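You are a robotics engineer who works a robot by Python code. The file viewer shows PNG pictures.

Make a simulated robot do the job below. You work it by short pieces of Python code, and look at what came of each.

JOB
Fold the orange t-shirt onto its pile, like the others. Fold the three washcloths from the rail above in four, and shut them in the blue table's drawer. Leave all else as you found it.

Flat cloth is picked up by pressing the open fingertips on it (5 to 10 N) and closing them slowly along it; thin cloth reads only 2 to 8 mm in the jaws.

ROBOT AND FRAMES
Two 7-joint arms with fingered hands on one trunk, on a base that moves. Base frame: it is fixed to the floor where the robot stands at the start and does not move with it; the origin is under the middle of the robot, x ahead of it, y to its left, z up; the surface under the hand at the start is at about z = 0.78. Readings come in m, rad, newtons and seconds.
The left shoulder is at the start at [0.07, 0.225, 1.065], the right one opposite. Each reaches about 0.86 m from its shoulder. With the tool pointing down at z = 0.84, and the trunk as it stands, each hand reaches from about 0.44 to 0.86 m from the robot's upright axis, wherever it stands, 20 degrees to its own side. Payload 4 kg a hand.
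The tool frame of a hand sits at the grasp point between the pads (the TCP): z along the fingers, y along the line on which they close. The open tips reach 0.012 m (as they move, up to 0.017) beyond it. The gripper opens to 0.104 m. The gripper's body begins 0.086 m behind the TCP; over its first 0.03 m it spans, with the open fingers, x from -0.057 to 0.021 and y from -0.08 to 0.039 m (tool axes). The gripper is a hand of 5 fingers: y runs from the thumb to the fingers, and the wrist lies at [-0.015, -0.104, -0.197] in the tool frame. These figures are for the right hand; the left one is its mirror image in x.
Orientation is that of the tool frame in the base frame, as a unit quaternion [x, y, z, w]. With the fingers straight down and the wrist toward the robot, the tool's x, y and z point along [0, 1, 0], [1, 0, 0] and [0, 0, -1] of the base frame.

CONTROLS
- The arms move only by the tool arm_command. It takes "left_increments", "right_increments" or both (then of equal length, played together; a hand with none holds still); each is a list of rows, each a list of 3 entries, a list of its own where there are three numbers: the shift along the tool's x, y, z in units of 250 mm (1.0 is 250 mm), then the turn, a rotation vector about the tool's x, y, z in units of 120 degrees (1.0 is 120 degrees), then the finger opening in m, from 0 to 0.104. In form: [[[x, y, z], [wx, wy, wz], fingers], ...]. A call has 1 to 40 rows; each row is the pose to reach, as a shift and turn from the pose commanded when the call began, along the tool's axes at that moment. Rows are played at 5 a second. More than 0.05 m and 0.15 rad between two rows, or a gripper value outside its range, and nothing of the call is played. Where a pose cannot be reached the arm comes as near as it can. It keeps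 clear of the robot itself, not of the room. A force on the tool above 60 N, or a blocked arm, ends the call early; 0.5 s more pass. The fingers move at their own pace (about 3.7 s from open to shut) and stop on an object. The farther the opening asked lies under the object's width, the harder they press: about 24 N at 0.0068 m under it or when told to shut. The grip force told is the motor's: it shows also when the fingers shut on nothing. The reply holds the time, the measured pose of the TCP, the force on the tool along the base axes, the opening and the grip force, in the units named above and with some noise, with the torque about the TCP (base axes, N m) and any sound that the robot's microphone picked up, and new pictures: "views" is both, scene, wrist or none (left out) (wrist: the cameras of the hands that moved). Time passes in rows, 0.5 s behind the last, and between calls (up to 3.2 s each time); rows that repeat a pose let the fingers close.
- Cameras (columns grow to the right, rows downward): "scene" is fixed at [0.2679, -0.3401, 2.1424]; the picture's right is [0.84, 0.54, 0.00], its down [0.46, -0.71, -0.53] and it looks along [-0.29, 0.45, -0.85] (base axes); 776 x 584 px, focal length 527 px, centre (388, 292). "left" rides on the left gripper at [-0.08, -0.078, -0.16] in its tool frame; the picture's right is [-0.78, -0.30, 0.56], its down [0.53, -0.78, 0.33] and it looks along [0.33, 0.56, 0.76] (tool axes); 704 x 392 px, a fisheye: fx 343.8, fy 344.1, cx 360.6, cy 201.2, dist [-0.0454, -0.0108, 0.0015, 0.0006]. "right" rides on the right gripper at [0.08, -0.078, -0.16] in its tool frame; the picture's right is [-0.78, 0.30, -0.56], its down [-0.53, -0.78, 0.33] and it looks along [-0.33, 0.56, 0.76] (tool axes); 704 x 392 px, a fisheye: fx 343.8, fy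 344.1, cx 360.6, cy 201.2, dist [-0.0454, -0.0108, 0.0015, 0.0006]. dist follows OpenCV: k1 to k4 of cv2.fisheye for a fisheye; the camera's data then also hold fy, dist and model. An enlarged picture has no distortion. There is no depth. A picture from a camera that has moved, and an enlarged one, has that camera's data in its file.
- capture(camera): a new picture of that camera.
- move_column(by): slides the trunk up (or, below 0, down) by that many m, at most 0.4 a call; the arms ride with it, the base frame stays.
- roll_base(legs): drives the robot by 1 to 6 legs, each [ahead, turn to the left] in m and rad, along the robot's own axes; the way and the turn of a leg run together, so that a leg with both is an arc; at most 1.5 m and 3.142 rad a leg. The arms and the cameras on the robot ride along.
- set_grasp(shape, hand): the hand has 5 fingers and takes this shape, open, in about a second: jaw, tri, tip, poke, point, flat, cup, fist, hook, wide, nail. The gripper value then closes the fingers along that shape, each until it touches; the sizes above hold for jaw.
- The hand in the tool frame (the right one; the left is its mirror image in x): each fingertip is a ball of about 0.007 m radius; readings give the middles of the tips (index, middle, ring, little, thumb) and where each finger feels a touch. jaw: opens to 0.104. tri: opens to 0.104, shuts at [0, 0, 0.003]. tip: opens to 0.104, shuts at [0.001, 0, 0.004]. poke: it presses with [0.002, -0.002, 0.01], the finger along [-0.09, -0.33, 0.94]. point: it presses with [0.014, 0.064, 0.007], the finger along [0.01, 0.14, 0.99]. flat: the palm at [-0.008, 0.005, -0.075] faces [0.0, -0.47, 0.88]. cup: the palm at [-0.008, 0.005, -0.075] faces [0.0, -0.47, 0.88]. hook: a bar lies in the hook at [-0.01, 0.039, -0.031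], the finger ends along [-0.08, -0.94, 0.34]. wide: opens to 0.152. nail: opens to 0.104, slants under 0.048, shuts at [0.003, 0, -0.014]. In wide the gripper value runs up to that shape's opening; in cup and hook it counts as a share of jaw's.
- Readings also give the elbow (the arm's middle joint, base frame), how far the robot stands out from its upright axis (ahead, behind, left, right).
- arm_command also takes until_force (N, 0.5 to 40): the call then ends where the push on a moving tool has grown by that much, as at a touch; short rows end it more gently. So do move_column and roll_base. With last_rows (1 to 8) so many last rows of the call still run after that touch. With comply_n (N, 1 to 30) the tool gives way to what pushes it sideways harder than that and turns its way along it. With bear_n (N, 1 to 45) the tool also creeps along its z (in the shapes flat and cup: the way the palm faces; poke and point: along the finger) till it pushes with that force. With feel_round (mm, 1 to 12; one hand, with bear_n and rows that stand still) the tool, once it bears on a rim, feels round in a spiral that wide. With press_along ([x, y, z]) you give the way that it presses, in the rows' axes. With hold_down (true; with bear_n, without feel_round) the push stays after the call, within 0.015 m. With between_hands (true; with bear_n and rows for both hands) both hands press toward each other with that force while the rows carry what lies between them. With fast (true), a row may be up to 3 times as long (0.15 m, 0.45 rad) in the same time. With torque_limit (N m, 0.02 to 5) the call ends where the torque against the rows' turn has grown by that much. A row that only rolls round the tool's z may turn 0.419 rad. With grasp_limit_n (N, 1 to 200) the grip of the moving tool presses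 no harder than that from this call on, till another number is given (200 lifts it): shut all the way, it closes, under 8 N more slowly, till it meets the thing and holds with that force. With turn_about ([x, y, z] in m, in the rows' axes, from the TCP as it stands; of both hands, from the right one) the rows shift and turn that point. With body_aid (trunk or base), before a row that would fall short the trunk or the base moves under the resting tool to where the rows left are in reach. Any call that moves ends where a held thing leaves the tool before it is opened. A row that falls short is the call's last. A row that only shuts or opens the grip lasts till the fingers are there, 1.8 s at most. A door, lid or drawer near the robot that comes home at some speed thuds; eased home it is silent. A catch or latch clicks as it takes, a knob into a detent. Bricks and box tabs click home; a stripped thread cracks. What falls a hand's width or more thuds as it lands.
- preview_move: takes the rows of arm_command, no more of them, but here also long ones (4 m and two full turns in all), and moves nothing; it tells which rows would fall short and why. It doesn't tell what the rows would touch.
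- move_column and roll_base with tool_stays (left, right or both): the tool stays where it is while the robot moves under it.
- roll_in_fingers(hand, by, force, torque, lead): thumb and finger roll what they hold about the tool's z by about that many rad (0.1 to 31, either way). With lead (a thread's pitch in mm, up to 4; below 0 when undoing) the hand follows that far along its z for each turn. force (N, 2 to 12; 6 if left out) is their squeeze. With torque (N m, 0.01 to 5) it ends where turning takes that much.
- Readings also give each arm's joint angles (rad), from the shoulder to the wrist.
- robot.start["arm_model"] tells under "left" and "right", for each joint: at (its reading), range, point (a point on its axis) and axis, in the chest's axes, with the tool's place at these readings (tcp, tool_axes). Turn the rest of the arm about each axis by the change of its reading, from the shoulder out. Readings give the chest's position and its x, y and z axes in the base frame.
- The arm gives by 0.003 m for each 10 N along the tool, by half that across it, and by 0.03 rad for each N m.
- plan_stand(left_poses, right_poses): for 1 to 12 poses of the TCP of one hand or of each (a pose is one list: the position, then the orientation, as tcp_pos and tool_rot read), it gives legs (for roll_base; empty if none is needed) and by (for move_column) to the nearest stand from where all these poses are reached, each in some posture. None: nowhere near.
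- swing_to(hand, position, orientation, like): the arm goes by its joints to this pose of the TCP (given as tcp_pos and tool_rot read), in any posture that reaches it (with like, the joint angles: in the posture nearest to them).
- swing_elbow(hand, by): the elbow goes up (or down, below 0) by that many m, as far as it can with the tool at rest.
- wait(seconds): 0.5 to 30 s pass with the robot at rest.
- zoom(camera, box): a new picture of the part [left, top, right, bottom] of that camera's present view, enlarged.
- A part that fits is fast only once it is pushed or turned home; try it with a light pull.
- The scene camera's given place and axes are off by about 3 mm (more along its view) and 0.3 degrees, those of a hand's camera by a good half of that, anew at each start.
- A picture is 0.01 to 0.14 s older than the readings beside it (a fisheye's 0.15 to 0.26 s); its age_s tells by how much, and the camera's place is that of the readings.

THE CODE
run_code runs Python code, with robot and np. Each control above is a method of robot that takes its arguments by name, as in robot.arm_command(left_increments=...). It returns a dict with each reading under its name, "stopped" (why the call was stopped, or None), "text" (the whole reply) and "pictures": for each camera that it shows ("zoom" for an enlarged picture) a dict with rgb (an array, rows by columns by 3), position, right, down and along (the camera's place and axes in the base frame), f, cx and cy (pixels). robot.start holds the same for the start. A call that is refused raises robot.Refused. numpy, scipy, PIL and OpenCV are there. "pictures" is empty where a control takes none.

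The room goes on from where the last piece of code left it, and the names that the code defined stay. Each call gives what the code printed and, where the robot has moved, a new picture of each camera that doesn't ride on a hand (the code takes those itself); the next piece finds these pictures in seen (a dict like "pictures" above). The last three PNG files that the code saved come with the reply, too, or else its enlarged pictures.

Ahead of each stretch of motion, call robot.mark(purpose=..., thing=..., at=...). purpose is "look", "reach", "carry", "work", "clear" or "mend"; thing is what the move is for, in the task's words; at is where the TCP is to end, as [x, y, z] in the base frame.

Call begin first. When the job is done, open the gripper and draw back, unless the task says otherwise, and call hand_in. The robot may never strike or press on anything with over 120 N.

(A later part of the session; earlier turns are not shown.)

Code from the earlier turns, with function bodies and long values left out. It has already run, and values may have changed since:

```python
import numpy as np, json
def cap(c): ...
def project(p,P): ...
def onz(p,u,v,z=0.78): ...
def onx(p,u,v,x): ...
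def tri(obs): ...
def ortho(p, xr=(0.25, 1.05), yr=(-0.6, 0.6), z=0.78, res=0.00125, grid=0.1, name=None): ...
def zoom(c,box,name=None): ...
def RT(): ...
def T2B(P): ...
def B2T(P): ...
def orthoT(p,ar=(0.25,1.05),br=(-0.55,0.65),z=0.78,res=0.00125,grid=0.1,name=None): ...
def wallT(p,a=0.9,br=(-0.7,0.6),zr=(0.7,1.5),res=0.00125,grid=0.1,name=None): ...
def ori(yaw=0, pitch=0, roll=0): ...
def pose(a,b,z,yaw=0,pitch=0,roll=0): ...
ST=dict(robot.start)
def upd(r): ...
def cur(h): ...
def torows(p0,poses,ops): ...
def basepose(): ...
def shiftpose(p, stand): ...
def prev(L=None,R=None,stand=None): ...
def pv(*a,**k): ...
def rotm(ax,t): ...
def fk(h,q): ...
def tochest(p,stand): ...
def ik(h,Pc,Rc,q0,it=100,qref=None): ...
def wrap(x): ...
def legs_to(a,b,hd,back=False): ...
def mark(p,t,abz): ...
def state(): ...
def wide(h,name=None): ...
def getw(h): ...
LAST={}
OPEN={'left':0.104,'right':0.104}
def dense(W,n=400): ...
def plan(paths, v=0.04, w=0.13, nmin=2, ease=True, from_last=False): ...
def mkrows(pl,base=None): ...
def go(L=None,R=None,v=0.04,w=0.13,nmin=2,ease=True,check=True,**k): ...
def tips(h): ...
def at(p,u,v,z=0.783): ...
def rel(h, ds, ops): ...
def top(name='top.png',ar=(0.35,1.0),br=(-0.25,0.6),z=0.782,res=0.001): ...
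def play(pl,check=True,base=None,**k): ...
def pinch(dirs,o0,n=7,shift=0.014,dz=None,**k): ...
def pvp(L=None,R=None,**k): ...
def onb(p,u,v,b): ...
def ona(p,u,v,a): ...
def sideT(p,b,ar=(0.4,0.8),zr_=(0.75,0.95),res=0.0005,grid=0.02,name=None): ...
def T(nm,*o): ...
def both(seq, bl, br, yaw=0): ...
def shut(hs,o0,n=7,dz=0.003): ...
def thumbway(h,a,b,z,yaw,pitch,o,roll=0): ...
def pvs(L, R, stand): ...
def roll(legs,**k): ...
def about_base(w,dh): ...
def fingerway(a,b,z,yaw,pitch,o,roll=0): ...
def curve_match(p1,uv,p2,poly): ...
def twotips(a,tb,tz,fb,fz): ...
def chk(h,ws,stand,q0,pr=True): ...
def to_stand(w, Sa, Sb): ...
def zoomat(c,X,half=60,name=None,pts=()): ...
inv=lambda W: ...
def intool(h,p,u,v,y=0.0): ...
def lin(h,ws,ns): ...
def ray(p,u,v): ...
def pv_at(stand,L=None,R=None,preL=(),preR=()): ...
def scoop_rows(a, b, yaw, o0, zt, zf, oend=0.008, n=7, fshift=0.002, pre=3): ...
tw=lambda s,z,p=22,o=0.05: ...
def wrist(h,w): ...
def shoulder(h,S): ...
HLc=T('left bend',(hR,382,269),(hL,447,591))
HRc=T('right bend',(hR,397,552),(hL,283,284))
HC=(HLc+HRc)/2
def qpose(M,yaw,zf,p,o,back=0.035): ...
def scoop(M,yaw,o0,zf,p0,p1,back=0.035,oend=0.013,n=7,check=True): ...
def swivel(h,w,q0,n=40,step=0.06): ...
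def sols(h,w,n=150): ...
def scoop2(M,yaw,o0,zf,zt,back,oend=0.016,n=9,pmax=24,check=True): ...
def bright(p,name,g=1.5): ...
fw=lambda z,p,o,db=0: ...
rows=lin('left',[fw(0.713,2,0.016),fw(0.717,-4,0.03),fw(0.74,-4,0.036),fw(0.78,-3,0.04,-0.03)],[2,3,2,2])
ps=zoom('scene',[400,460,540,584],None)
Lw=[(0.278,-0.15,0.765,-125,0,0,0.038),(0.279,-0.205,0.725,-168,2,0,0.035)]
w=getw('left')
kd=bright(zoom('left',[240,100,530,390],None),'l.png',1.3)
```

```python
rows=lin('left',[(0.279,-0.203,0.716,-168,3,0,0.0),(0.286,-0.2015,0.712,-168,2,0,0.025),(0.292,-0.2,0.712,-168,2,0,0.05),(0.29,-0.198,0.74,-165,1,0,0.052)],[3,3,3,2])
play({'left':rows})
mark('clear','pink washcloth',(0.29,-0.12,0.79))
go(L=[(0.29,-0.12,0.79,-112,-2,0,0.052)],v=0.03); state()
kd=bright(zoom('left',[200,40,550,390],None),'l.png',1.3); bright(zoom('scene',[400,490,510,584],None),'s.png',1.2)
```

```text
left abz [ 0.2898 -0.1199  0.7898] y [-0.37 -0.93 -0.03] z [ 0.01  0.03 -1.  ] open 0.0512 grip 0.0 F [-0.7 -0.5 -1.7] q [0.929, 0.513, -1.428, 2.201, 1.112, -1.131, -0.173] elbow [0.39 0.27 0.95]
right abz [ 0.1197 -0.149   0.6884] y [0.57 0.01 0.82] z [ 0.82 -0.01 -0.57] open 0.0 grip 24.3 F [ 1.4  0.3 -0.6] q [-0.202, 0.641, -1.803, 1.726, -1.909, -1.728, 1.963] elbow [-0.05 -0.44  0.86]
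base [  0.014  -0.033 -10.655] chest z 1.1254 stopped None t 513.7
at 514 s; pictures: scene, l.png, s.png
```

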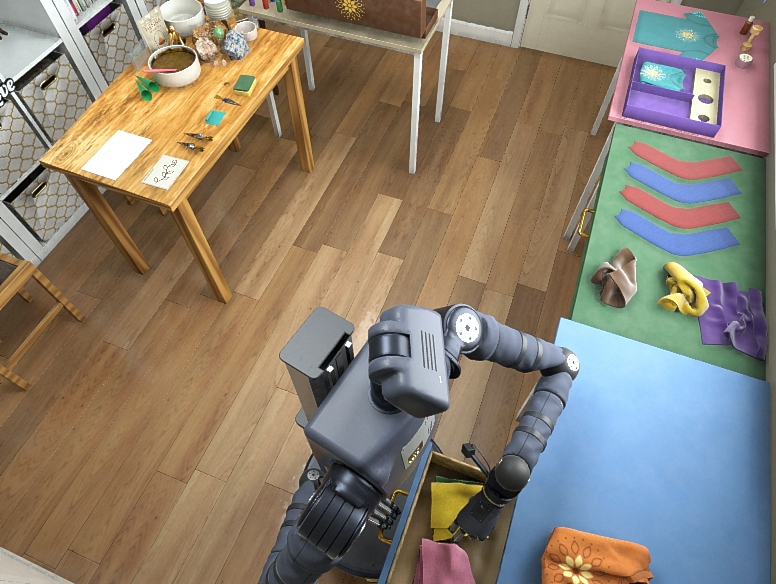

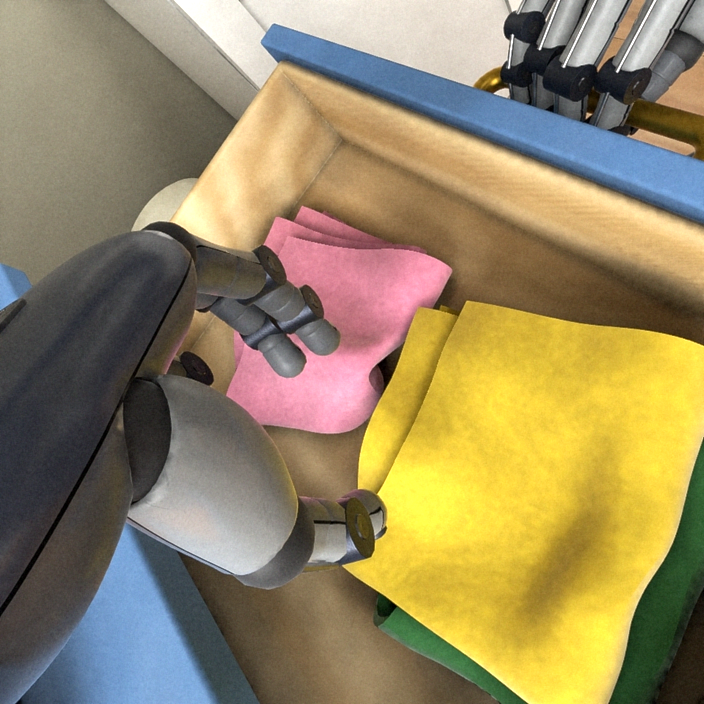

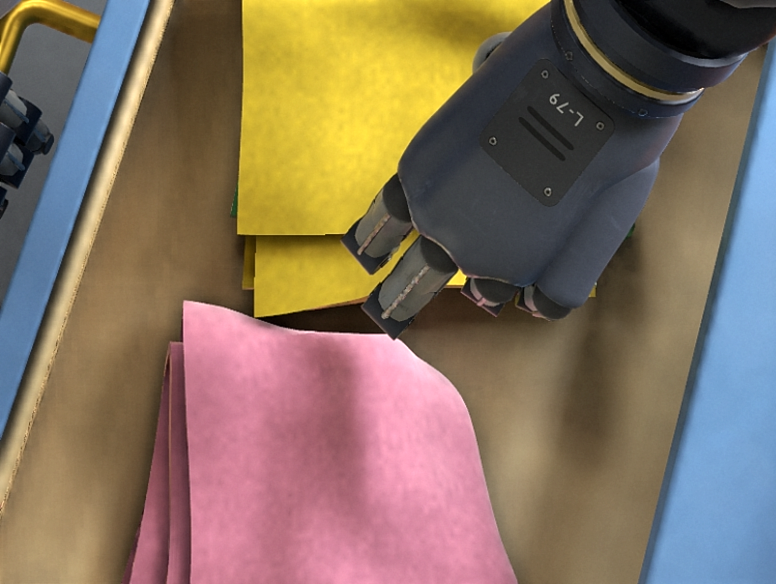

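```python
kz=bright(zoom('left',[300,110,460,270],None),'l.png',1.3)
for nm,uv,z in(('L1',(330,210),0.667),('L2',(301,206),0.671),('L3',(276,217),0.675),('L4',(290,236),0.679),('nearfold',(452,270),0.68),('far',(228,400),0.68)): print(nm,at(kd,*uv,z))
ps=zoom('scene',[400,490,510,584],None)
T('yellow L4 corner',(kd,467,301),(ps,237,235)); T('yellow L3 corner',(kd,417,308),(ps,254,317)); T('pink near fold',(kd,452,270),(ps,185,302))
kw_=bright(wide('left'),'l0.png',1.1)
```

```text
L1 [ 0.2182 -0.2974  0.667 ]
L2 [ 0.2284 -0.3204  0.671 ]
L3 [ 0.2465 -0.331   0.675 ]
L4 [ 0.251  -0.3023  0.679 ]
nearfold [ 0.208  -0.1787  0.68  ]
far [ 0.3667 -0.2533  0.68  ]
yellow L4 corner [ 0.2206 -0.1556  0.6877] [0.0022 0.0022]
yellow L3 corner [ 0.2383 -0.1813  0.6798] [0.0009 0.0009]
pink near fold [ 0.209  -0.1845  0.6706] [0.0023 0.0023]
at 514 s; pictures: l.png, l0.png
```

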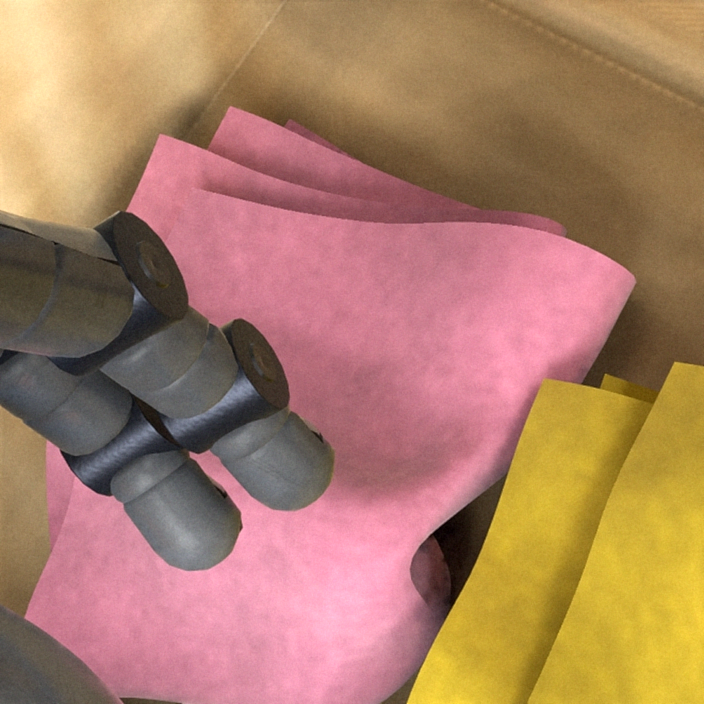

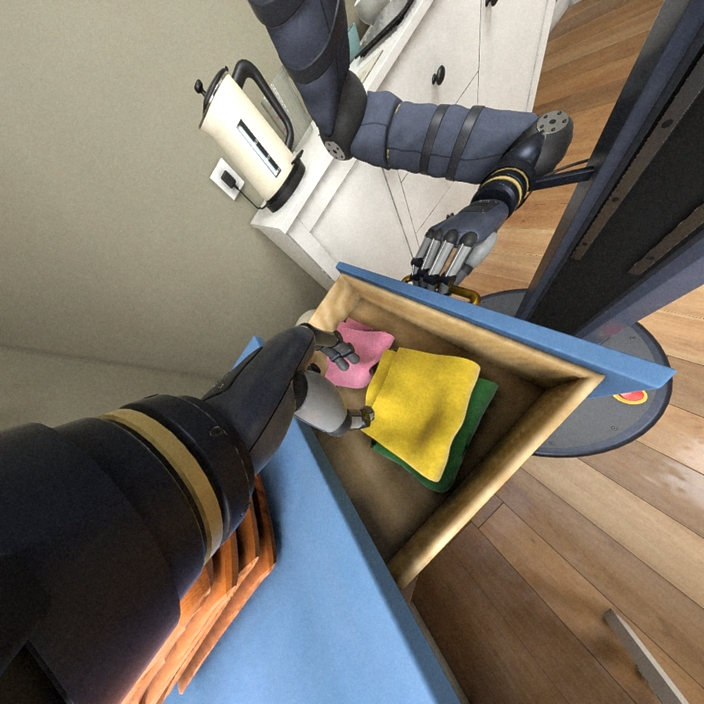

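```python
Lw=[(0.32,-0.07,0.835,-100,-2,0,0.06),(0.42,0.08,0.90,-88,4,0,0.08),(0.45,0.22,0.93,-78,8,0,0.10)]
print(pvp(L=Lw))
mark('clear','washcloths',Lw[-1][:3])
go(L=Lw); state()
bright(zoomat('left',(0.28,-0.16,0.69),75),'l.png',1.3); bright(zoom('scene',[400,460,540,584],None),'s.png',1.1)
w=getw('right'); print(w)
for p_ in (55,62,68): print(p_,pvp(R=[(0.25,w[1],w[2],0,(55+p_)/2,0,0),(0.395,w[1],w[2],0,p_,0,0)]))
print(tips('right')); zoom('right',[254,110,474,330],'r.png')
```

```text
(12, 'every row is in reach')
left abz [0.451  0.2197 0.931 ] y [ 0.2  -0.97  0.14] z [ 0.03 -0.14 -0.99] open 0.0949 grip 0.0 F [-0.4 -0.  -1.1] q [0.878, 1.73, -0.995, 2.08, 2.281, -0.935, -1.072] elbow [0.17 0.5  1.16]
right abz [ 0.1198 -0.149   0.6884] y [0.57 0.01 0.82] z [ 0.82 -0.01 -0.57] open 0.0 grip 24.0 F [ 1.7  0.5 -0.5] q [-0.202, 0.641, -1.803, 1.726, -1.909, -1.728, 1.963] elbow [-0.05 -0.44  0.86]
base [  0.014  -0.033 -10.655] chest z 1.1254 stopped None t 516.6
[ 0.11980858 -0.14902106  0.6884      1.19535764 55.01102481 -1.34745982  0.        ]
55 (9, 'every row is in reach')
62 (9, 'every row is in reach')
68 (9, 'every row is in reach')
[[ 0.1282 -0.1464  0.6938]
 [ 0.122  -0.1611  0.6896]
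 [ 0.1203 -0.1766  0.6894]
 [ 0.1179 -0.1905  0.7099]
 [ 0.1208 -0.1499  0.6917]]
at 517 s; pictures: scene, l.png, s.png, r.png
```

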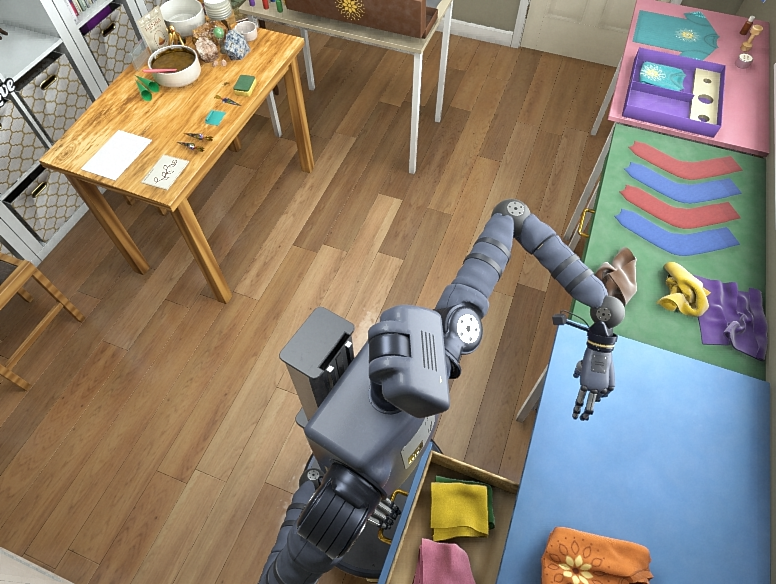

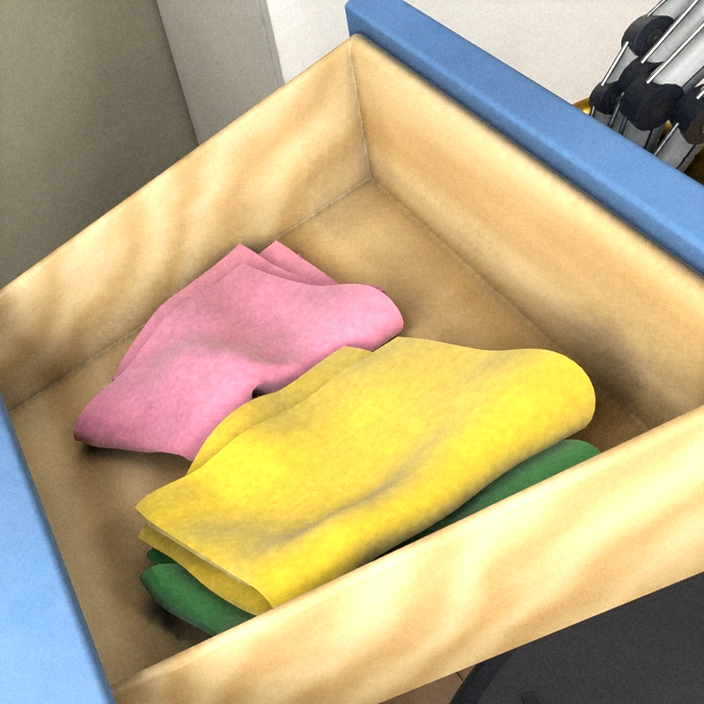

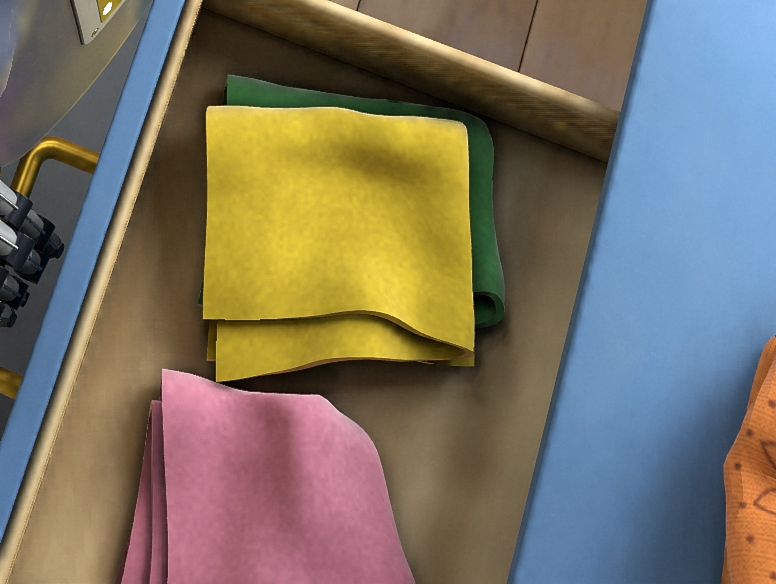

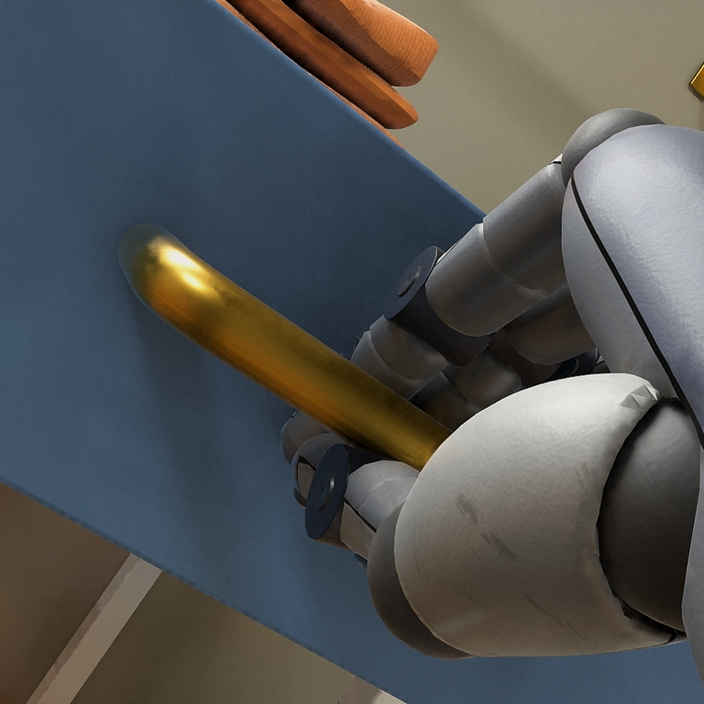

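```python
state()
print(LAST, OPEN)
print(HLc,HRc,HC)
p=cap('scene')
from PIL import Image
Image.fromarray(p['rgb']).save('sc.png')
```

```text
left abz [0.451  0.2197 0.931 ] y [ 0.2  -0.97  0.14] z [ 0.03 -0.14 -0.99] open 0.0949 grip 0.0 F [-0.4 -0.  -1.1] q [0.878, 1.73, -0.995, 2.08, 2.281, -0.935, -1.072] elbow [0.17 0.5  1.16]
right abz [ 0.1198 -0.149   0.6884] y [0.57 0.01 0.82] z [ 0.82 -0.01 -0.57] open 0.0 grip 24.0 F [ 1.7  0.5 -0.5] q [-0.202, 0.641, -1.803, 1.726, -1.909, -1.728, 1.963] elbow [-0.05 -0.44  0.86]
base [  0.014  -0.033 -10.655] chest z 1.1254 stopped None t 516.6
{'left': array([  0.45,   0.22,   0.93, -78.  ,   8.  ,   0.  ,   0.1 ]), 'right': array([ 0.11352254, -0.14928495,  0.697     ,  0.5675648 , 55.04584318, -0.83920639,  0.        ])} {'left': np.float64(0.1), 'right': np.float64(0.0)}
[ 0.36825333 -0.09869646  0.70178999] [ 0.3675142  -0.22015372  0.7041461 ] [ 0.36788376 -0.15942509  0.70296804]
at 517 s; pictures: sc.png
```

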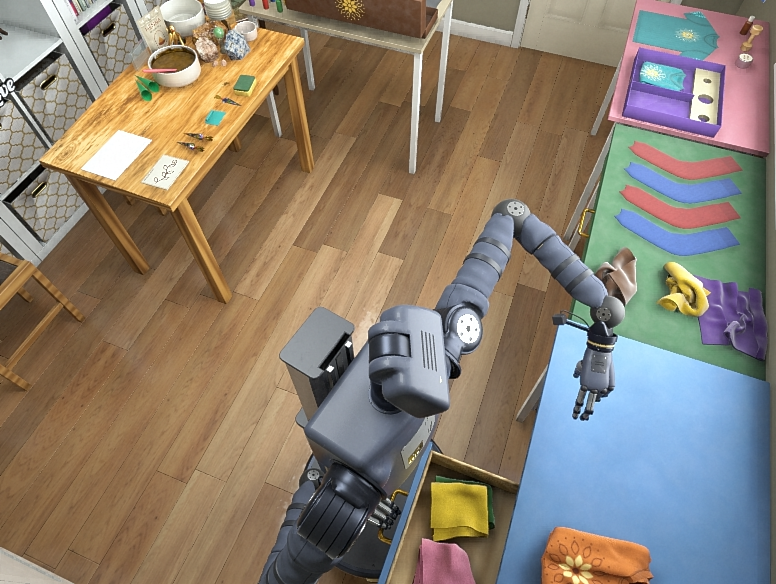

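```python
LAST['right']=getw('right'); w0=getw('right'); print(w0)
mark('work','drawer',(0.39,-0.149,0.692))
r=go(R=[(0.345,w0[1],0.6915,w0[3],63,w0[5],0.0)],v=0.022,w=0.1)
state(); print(tips('right')); print([l for l in r['text'].split('\n') if 'ound' in l or 'touch' in l])
p=cap('right'); Image.fromarray(p['rgb']).save('r.png')
p=cap('left'); Image.fromarray(p['rgb']).save('l.png')
```

```text
[ 0.11980858 -0.14902106  0.6884      1.19535764 55.01102481 -1.34745982  0.        ]
left abz [0.45   0.2191 0.9317] y [ 0.2  -0.97  0.14] z [ 0.03 -0.13 -0.99] open 0.0949 grip 0.1 F [ 0.7  1.4 -0.3] q [0.878, 1.73, -0.995, 2.082, 2.279, -0.935, -1.07] elbow [0.17 0.5  1.16]
right abz [ 0.3379 -0.1488  0.6891] y [0.46 0.01 0.89] z [ 0.89  0.   -0.46] open 0.0 grip 23.8 F [-14.6  -0.8  -1.2] q [0.138, 0.553, -1.597, 1.684, -1.686, -1.431, 2.033] elbow [ 0.05 -0.43  0.84]
base [  0.014  -0.033 -10.655] chest z 1.1255 stopped None t 519.4
[[ 0.3442 -0.1462  0.6933]
 [ 0.339  -0.1605  0.6895]
 [ 0.3366 -0.1756  0.6905]
 [ 0.3335 -0.1904  0.7101]
 [ 0.3373 -0.1509  0.6911]]
[]
at 519 s; pictures: scene, r.png, l.png
```

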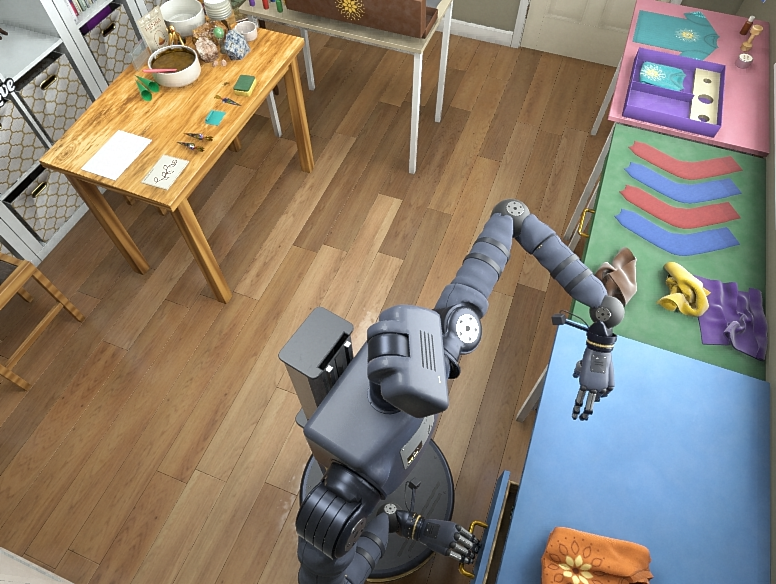

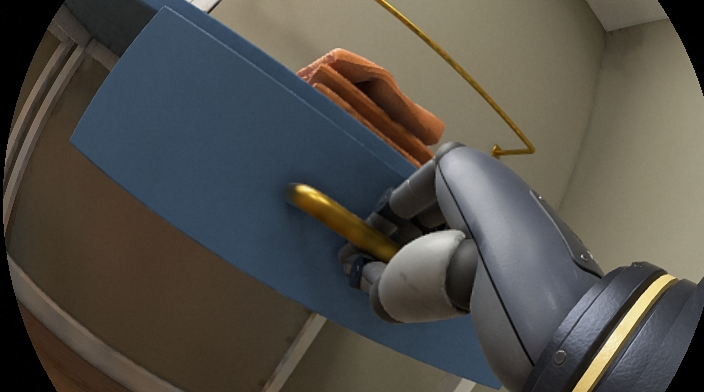

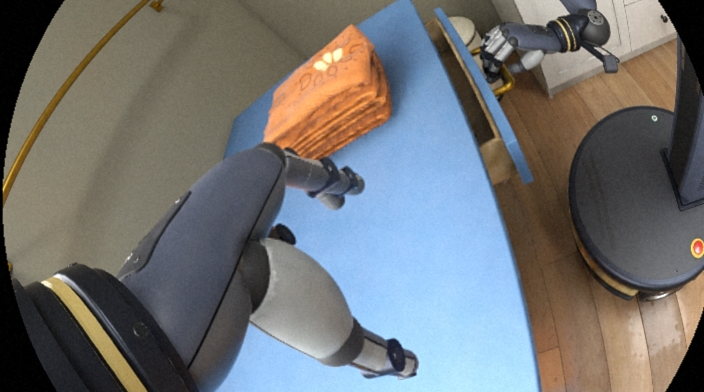

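```python
mark('work','drawer',(0.392,-0.149,0.690))
d=np.r_[np.arange(1,15)*0.005]
r=upd(robot.arm_command(right_increments=rel('right',[np.array([x,0,0]) for x in d],[0]*len(d)),until_force=13))
print(r['stopped']); LAST['right']=getw('right')
state(); print(tips('right')); print(r['text'][:600])
z=zoomat('right',HLc,110,'r.png',pts=[HLc])
z=zoom('left',[380,0,600,200],'l.png')
```

```text
stopped in row 14 (right hand): the force on the tool changed by as much as was asked; the commanded pose now lies on the row's line, as far along as the tool got
left abz [0.45   0.2193 0.9315] y [ 0.2  -0.97  0.14] z [ 0.03 -0.13 -0.99] open 0.0949 grip 0.2 F [-1.3  1.4  0.7] q [0.878, 1.73, -0.995, 2.082, 2.279, -0.935, -1.07] elbow [0.17 0.5  1.16]
right abz [ 0.389  -0.1488  0.6897] y [0.46 0.01 0.89] z [ 0.89  0.   -0.46] open 0.0 grip 24.2 F [-6.6 -0.1 -2.1] q [0.218, 0.515, -1.557, 1.639, -1.609, -1.361, 2.049] elbow [ 0.08 -0.42  0.84]
base [  0.015  -0.033 -10.541] chest z 1.1253 stopped stopped in row 14 (right hand): the force on the tool changed by as much as was asked; the commanded pose now lies on the row's line, as far along as the tool got t 522.6
[[ 0.3959 -0.1455  0.6942]
 [ 0.3913 -0.161   0.6918]
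 [ 0.3877 -0.1756  0.6911]
 [ 0.3845 -0.1904  0.7106]
 [ 0.3896 -0.1496  0.6929]]
time_s: 522.6
left_tcp_pos: [0.3978, 0.3039, 0.9315]
left_tool_rot: [0.977, 0.2, 0.015, 0.067]
left_ft_force: [-1.5, 1.1, 0.7]
left_moment: [0.07, -0.13, 0.09]
left_opening: 0.0949
left_grasp_force: 0.2
left_shape: tri
left_fingertips: [[-0.0092, 0.0571, 0.0049], [0.0084, 0.0569, 0.0038], [0.0246, -0.0073, -0.0548], [0.0377, -0.0088, -0.0617], [0.0002, -0.0572, 0.0016]]
left_joint angles: [0.878, 1.73, -0.995, 2.082, 2.279, -0.935, -1.07]
left_elbow: [0.067, 0.523, 1.156]
right_tcp_pos: [0.4107, -0.069, 0.6897]
right_tool_rot: [0.537, 0.665, 0.4, 0.331]
right_ft_force: [-6.5, -1.4, -2.1]
right
right [ 0.368 -0.099  0.702] 385.2 353.6
at 523 s; pictures: scene, r.png, l.png
```

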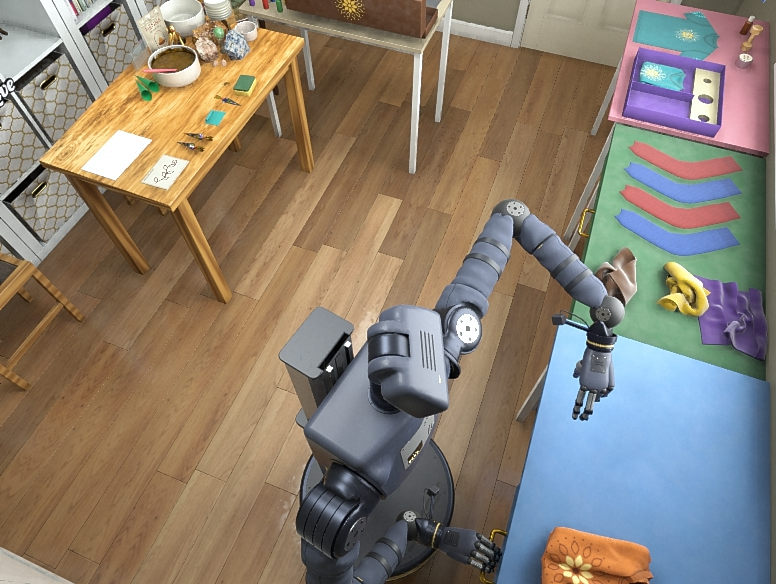

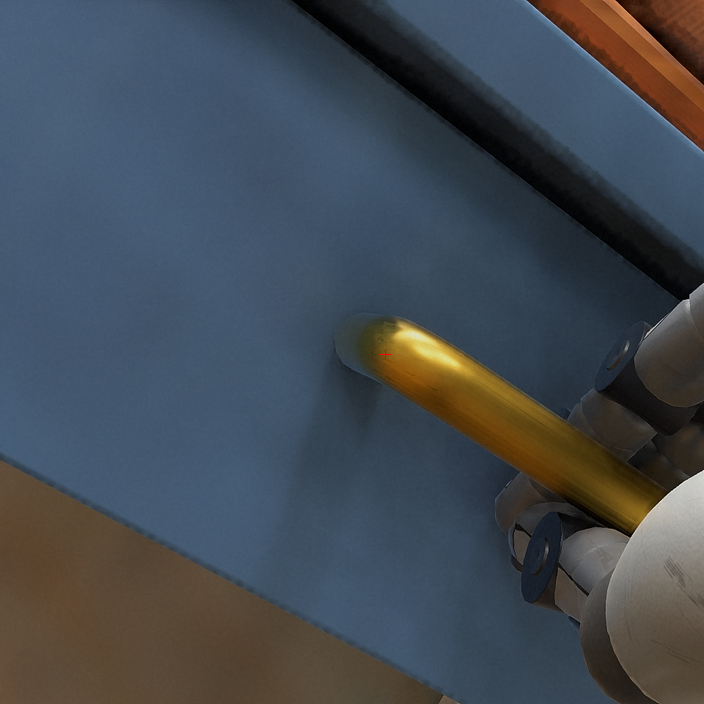

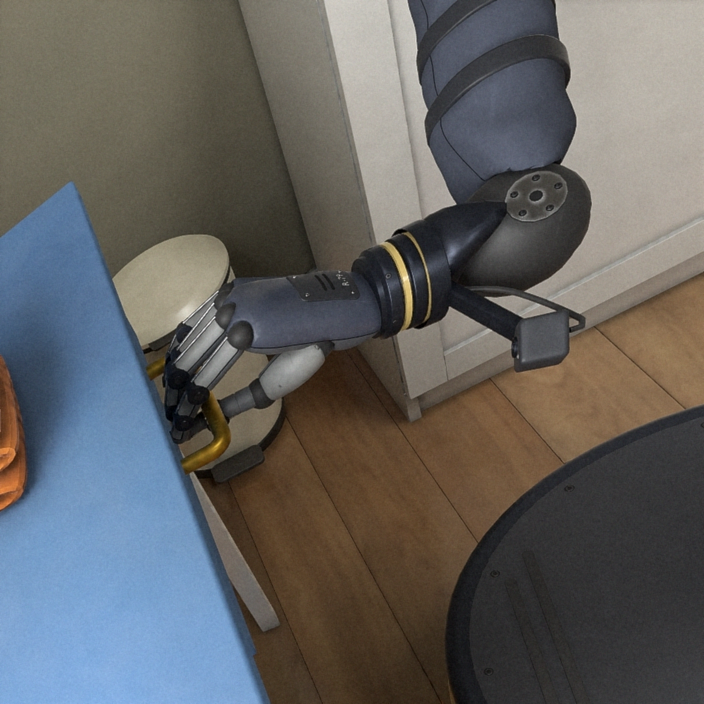

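```python
r=upd(robot.wait(seconds=0.5)) if False else None
state()
mark('clear','drawer',(0.27,-0.17,0.79))
zt=np.array([0.89,0,-0.455])
back=[0,0,0.001,0.003,0.005,0.007,0.009,0.011]
ops=[0.012,0.016,0.020,0.025,0.030,0.035,0.038,0.038]
r=upd(robot.arm_command(right_increments=rel('right',[-zt*x for x in back],ops)))
OPEN['right']=0.038; LAST['right']=getw('right')
state(); print(tips('right'))
if ST['right_opening']>0.03 and not r['stopped']:
    w0=getw('right')
    w1=w0.copy(); w1[:3]-=zt*0.045
    w2=w0.copy(); w2[:3]=(0.27,-0.17,0.79); w2[4]=55; w2[6]=0.08
    r=go(R=[tuple(w1),tuple(w2)],v=0.018,w=0.1)
    state(); print(tips('right'))
z=zoomat('right',HC,120,'r.png',pts=[HLc,HC,HRc])
p=cap('right'); Image.fromarray(p['rgb']).save('r2.png')
p=cap('left'); Image.fromarray(p['rgb']).save('l.png')
```

```text
left abz [0.45   0.2193 0.9315] y [ 0.2  -0.97  0.14] z [ 0.03 -0.13 -0.99] open 0.0949 grip 0.2 F [-1.3  1.4  0.7] q [0.878, 1.73, -0.995, 2.082, 2.279, -0.935, -1.07] elbow [0.17 0.5  1.16]
right abz [ 0.389  -0.1488  0.6897] y [0.46 0.01 0.89] z [ 0.89  0.   -0.46] open 0.0 grip 24.2 F [-6.6 -0.1 -2.1] q [0.218, 0.515, -1.557, 1.639, -1.609, -1.361, 2.049] elbow [ 0.08 -0.42  0.84]
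base [  0.015  -0.033 -10.541] chest z 1.1253 stopped stopped in row 14 (right hand): the force on the tool changed by as much as was asked; the commanded pose now lies on the row's line, as far along as the tool got t 522.6
left abz [0.4503 0.2192 0.9315] y [ 0.2  -0.97  0.14] z [ 0.03 -0.13 -0.99] open 0.0949 grip 0.0 F [-1.   1.2  0.8] q [0.878, 1.73, -0.995, 2.082, 2.279, -0.935, -1.07] elbow [0.17 0.5  1.16]
right abz [ 0.379  -0.1497  0.6958] y [0.45 0.01 0.89] z [ 0.89 -0.   -0.45] open 0.0418 grip 0.1 F [-5.7 -0.6 -3.7] q [0.201, 0.527, -1.56, 1.669, -1.627, -1.379, 2.032] elbow [ 0.07 -0.43  0.84]
base [  0.014  -0.033 -10.655] chest z 1.1254 stopped None t 525.9
[[ 0.3963 -0.1429  0.7195]
 [ 0.3963 -0.161   0.7216]
 [ 0.3908 -0.1765  0.7194]
 [ 0.38   -0.1918  0.7279]
 [ 0.3696 -0.1497  0.6702]]
left abz [0.4509 0.2193 0.931 ] y [ 0.2  -0.97  0.14] z [ 0.03 -0.13 -0.99] open 0.0949 grip 0.0 F [-0.7  1.3  0. ] q [0.878, 1.73, -0.995, 2.082, 2.279, -0.935, -1.07] elbow [0.17 0.5  1.16]
right abz [ 0.2741 -0.1696  0.7911] y [0.57 0.01 0.82] z [ 0.82 -0.   -0.57] open 0.079 grip 0.1 F [ 1.6  2.5 -1.7] q [0.04, 0.787, -1.637, 2.229, -1.632, -1.431, 1.696] elbow [ 0.01 -0.49  0.88]
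base [  0.014  -0.033 -10.655] chest z 1.1254 stopped None t 528.4
[[ 0.3045 -0.1628  0.8278]
 [ 0.3046 -0.1793  0.8276]
 [ 0.3016 -0.1974  0.8305]
 [ 0.2905 -0.2113  0.8396]
 [ 0.2488 -0.1697  0.7505]]
right [ 0.368 -0.099  0.702] 287.8 242.2
right [ 0.368 -0.159  0.703] 437.1 314.1
right [ 0.368 -0.22   0.704] 566.4 376.3
at 528 s; pictures: scene, r.png, r2.png, l.png
```

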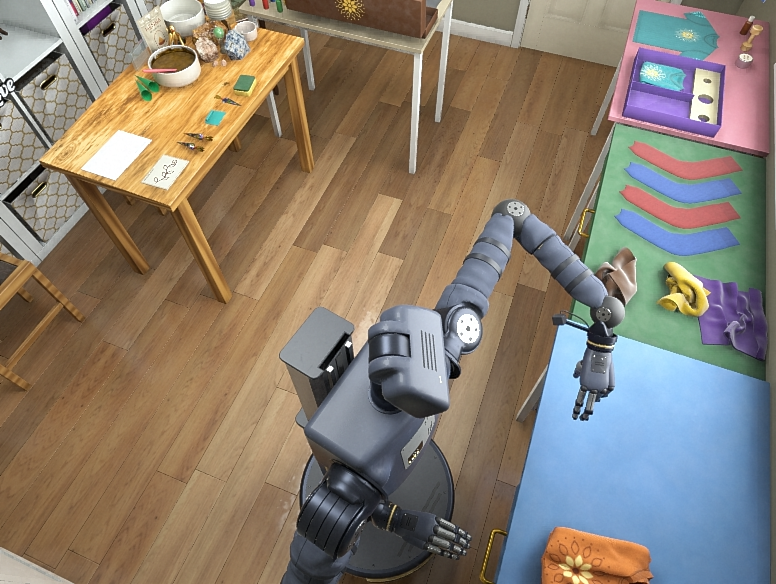

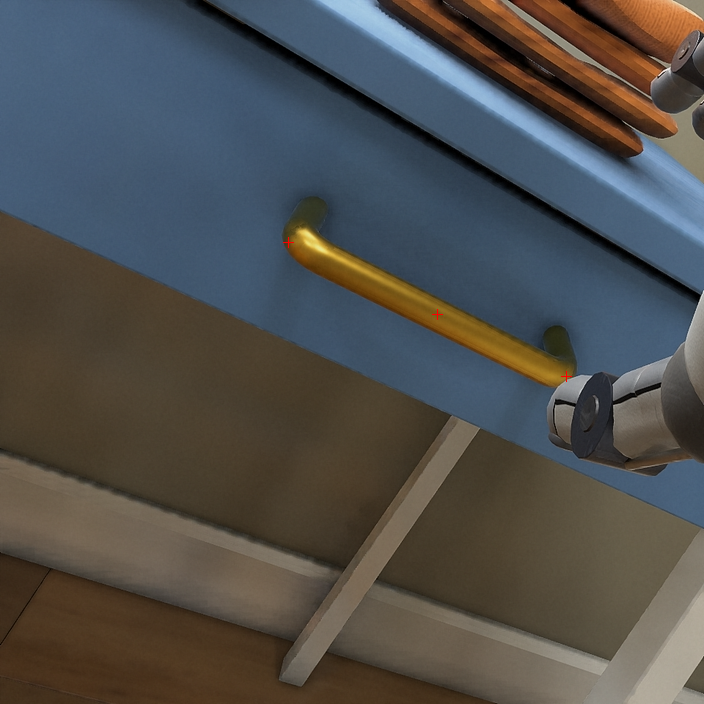

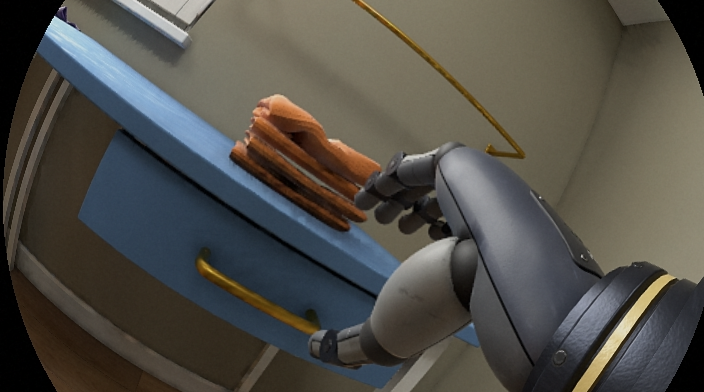

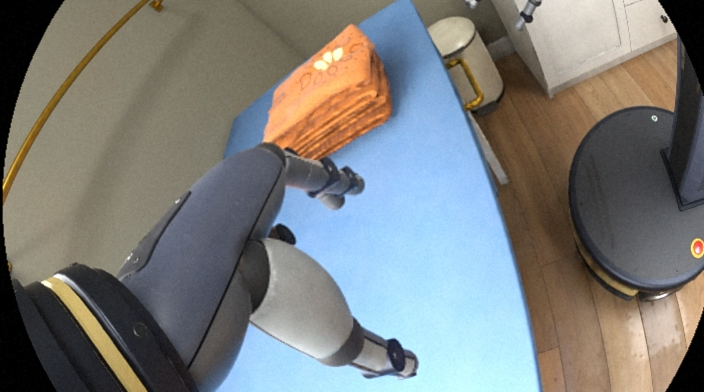

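```python
s0=robot.start['pictures']['scene']['rgb']; s1=cap('scene')['rgb']
Image.fromarray(np.hstack([s0,s1])).save('cmp.png')
a=Image.fromarray(s0).crop((450,480,700,584)).resize((1000,416),Image.LANCZOS)
b=Image.fromarray(s1).crop((450,480,700,584)).resize((1000,416),Image.LANCZOS)
Image.fromarray(np.vstack([np.array(a),np.array(b)])).save('cmp2.png')
z=zoom('left',[240,0,520,200],'l.png')
```

```text
at 528 s; pictures: cmp.png, cmp2.png, l.png
```

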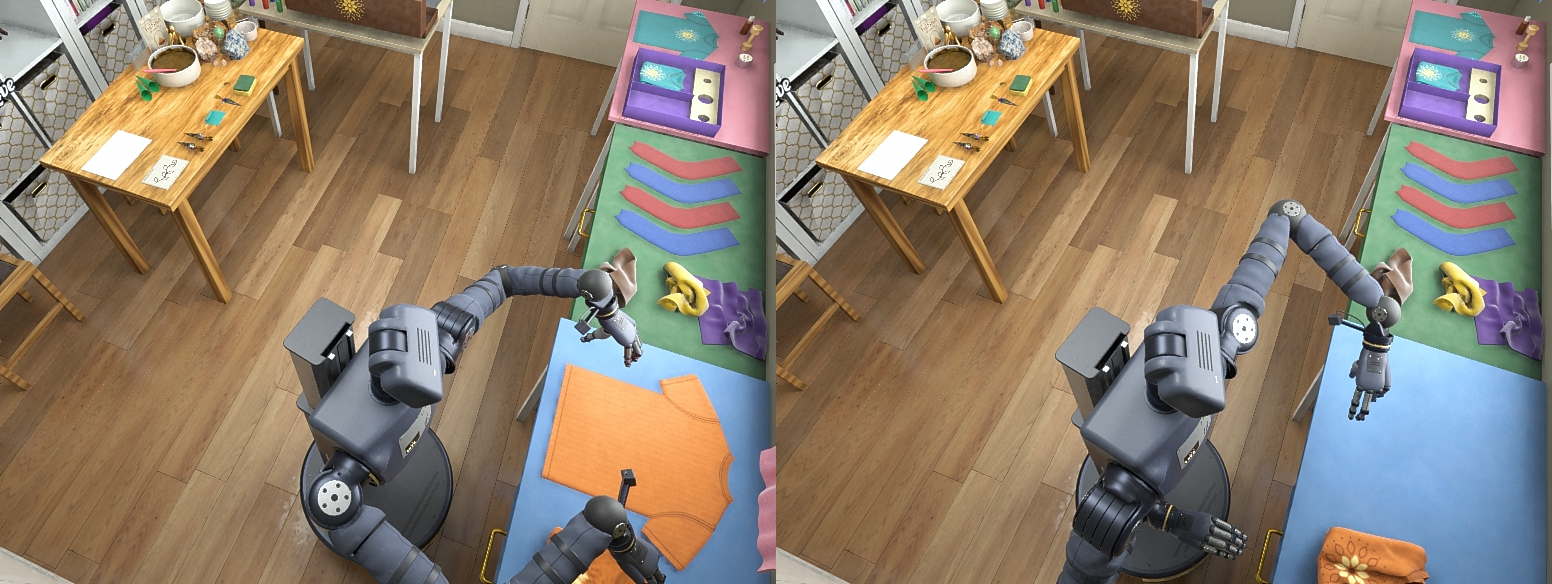

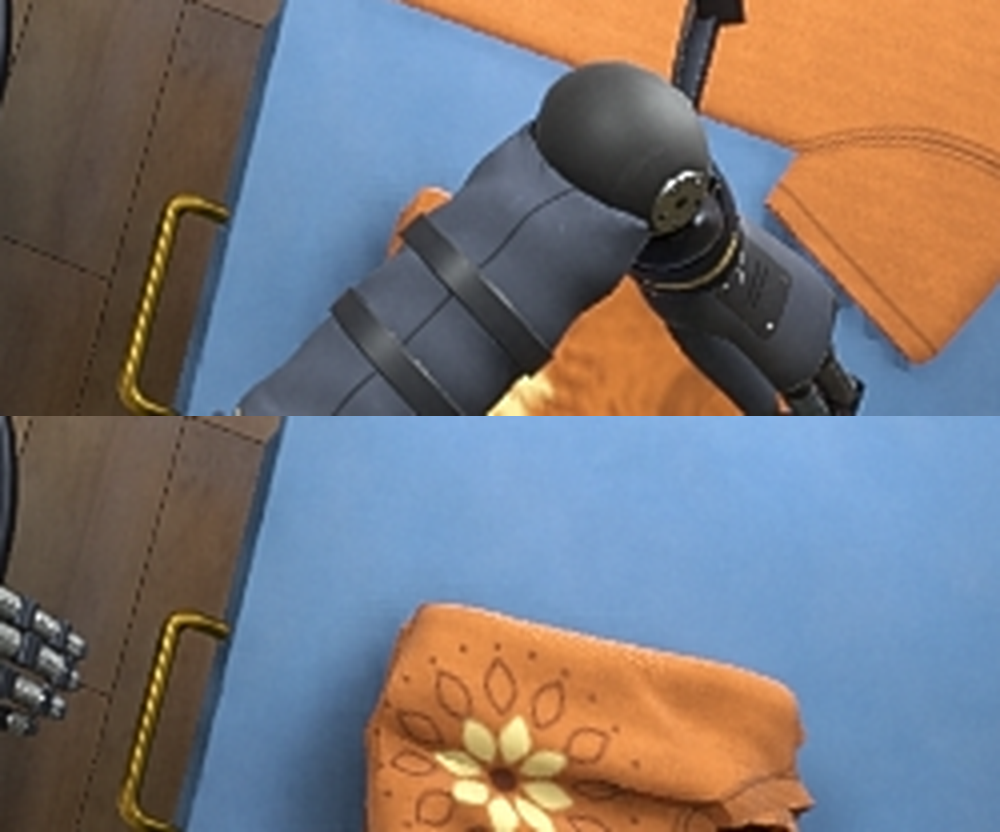

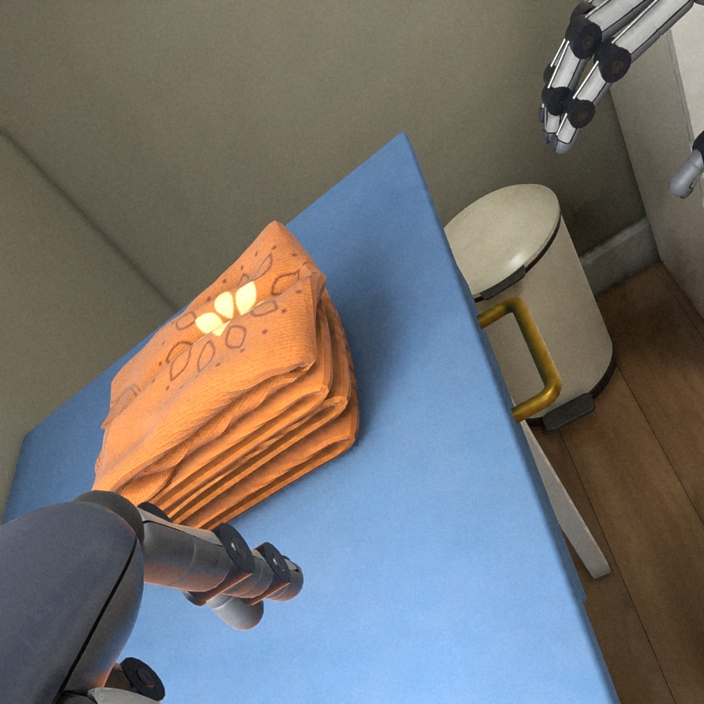

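Request:
hand_in()

```text
Handed in.
```

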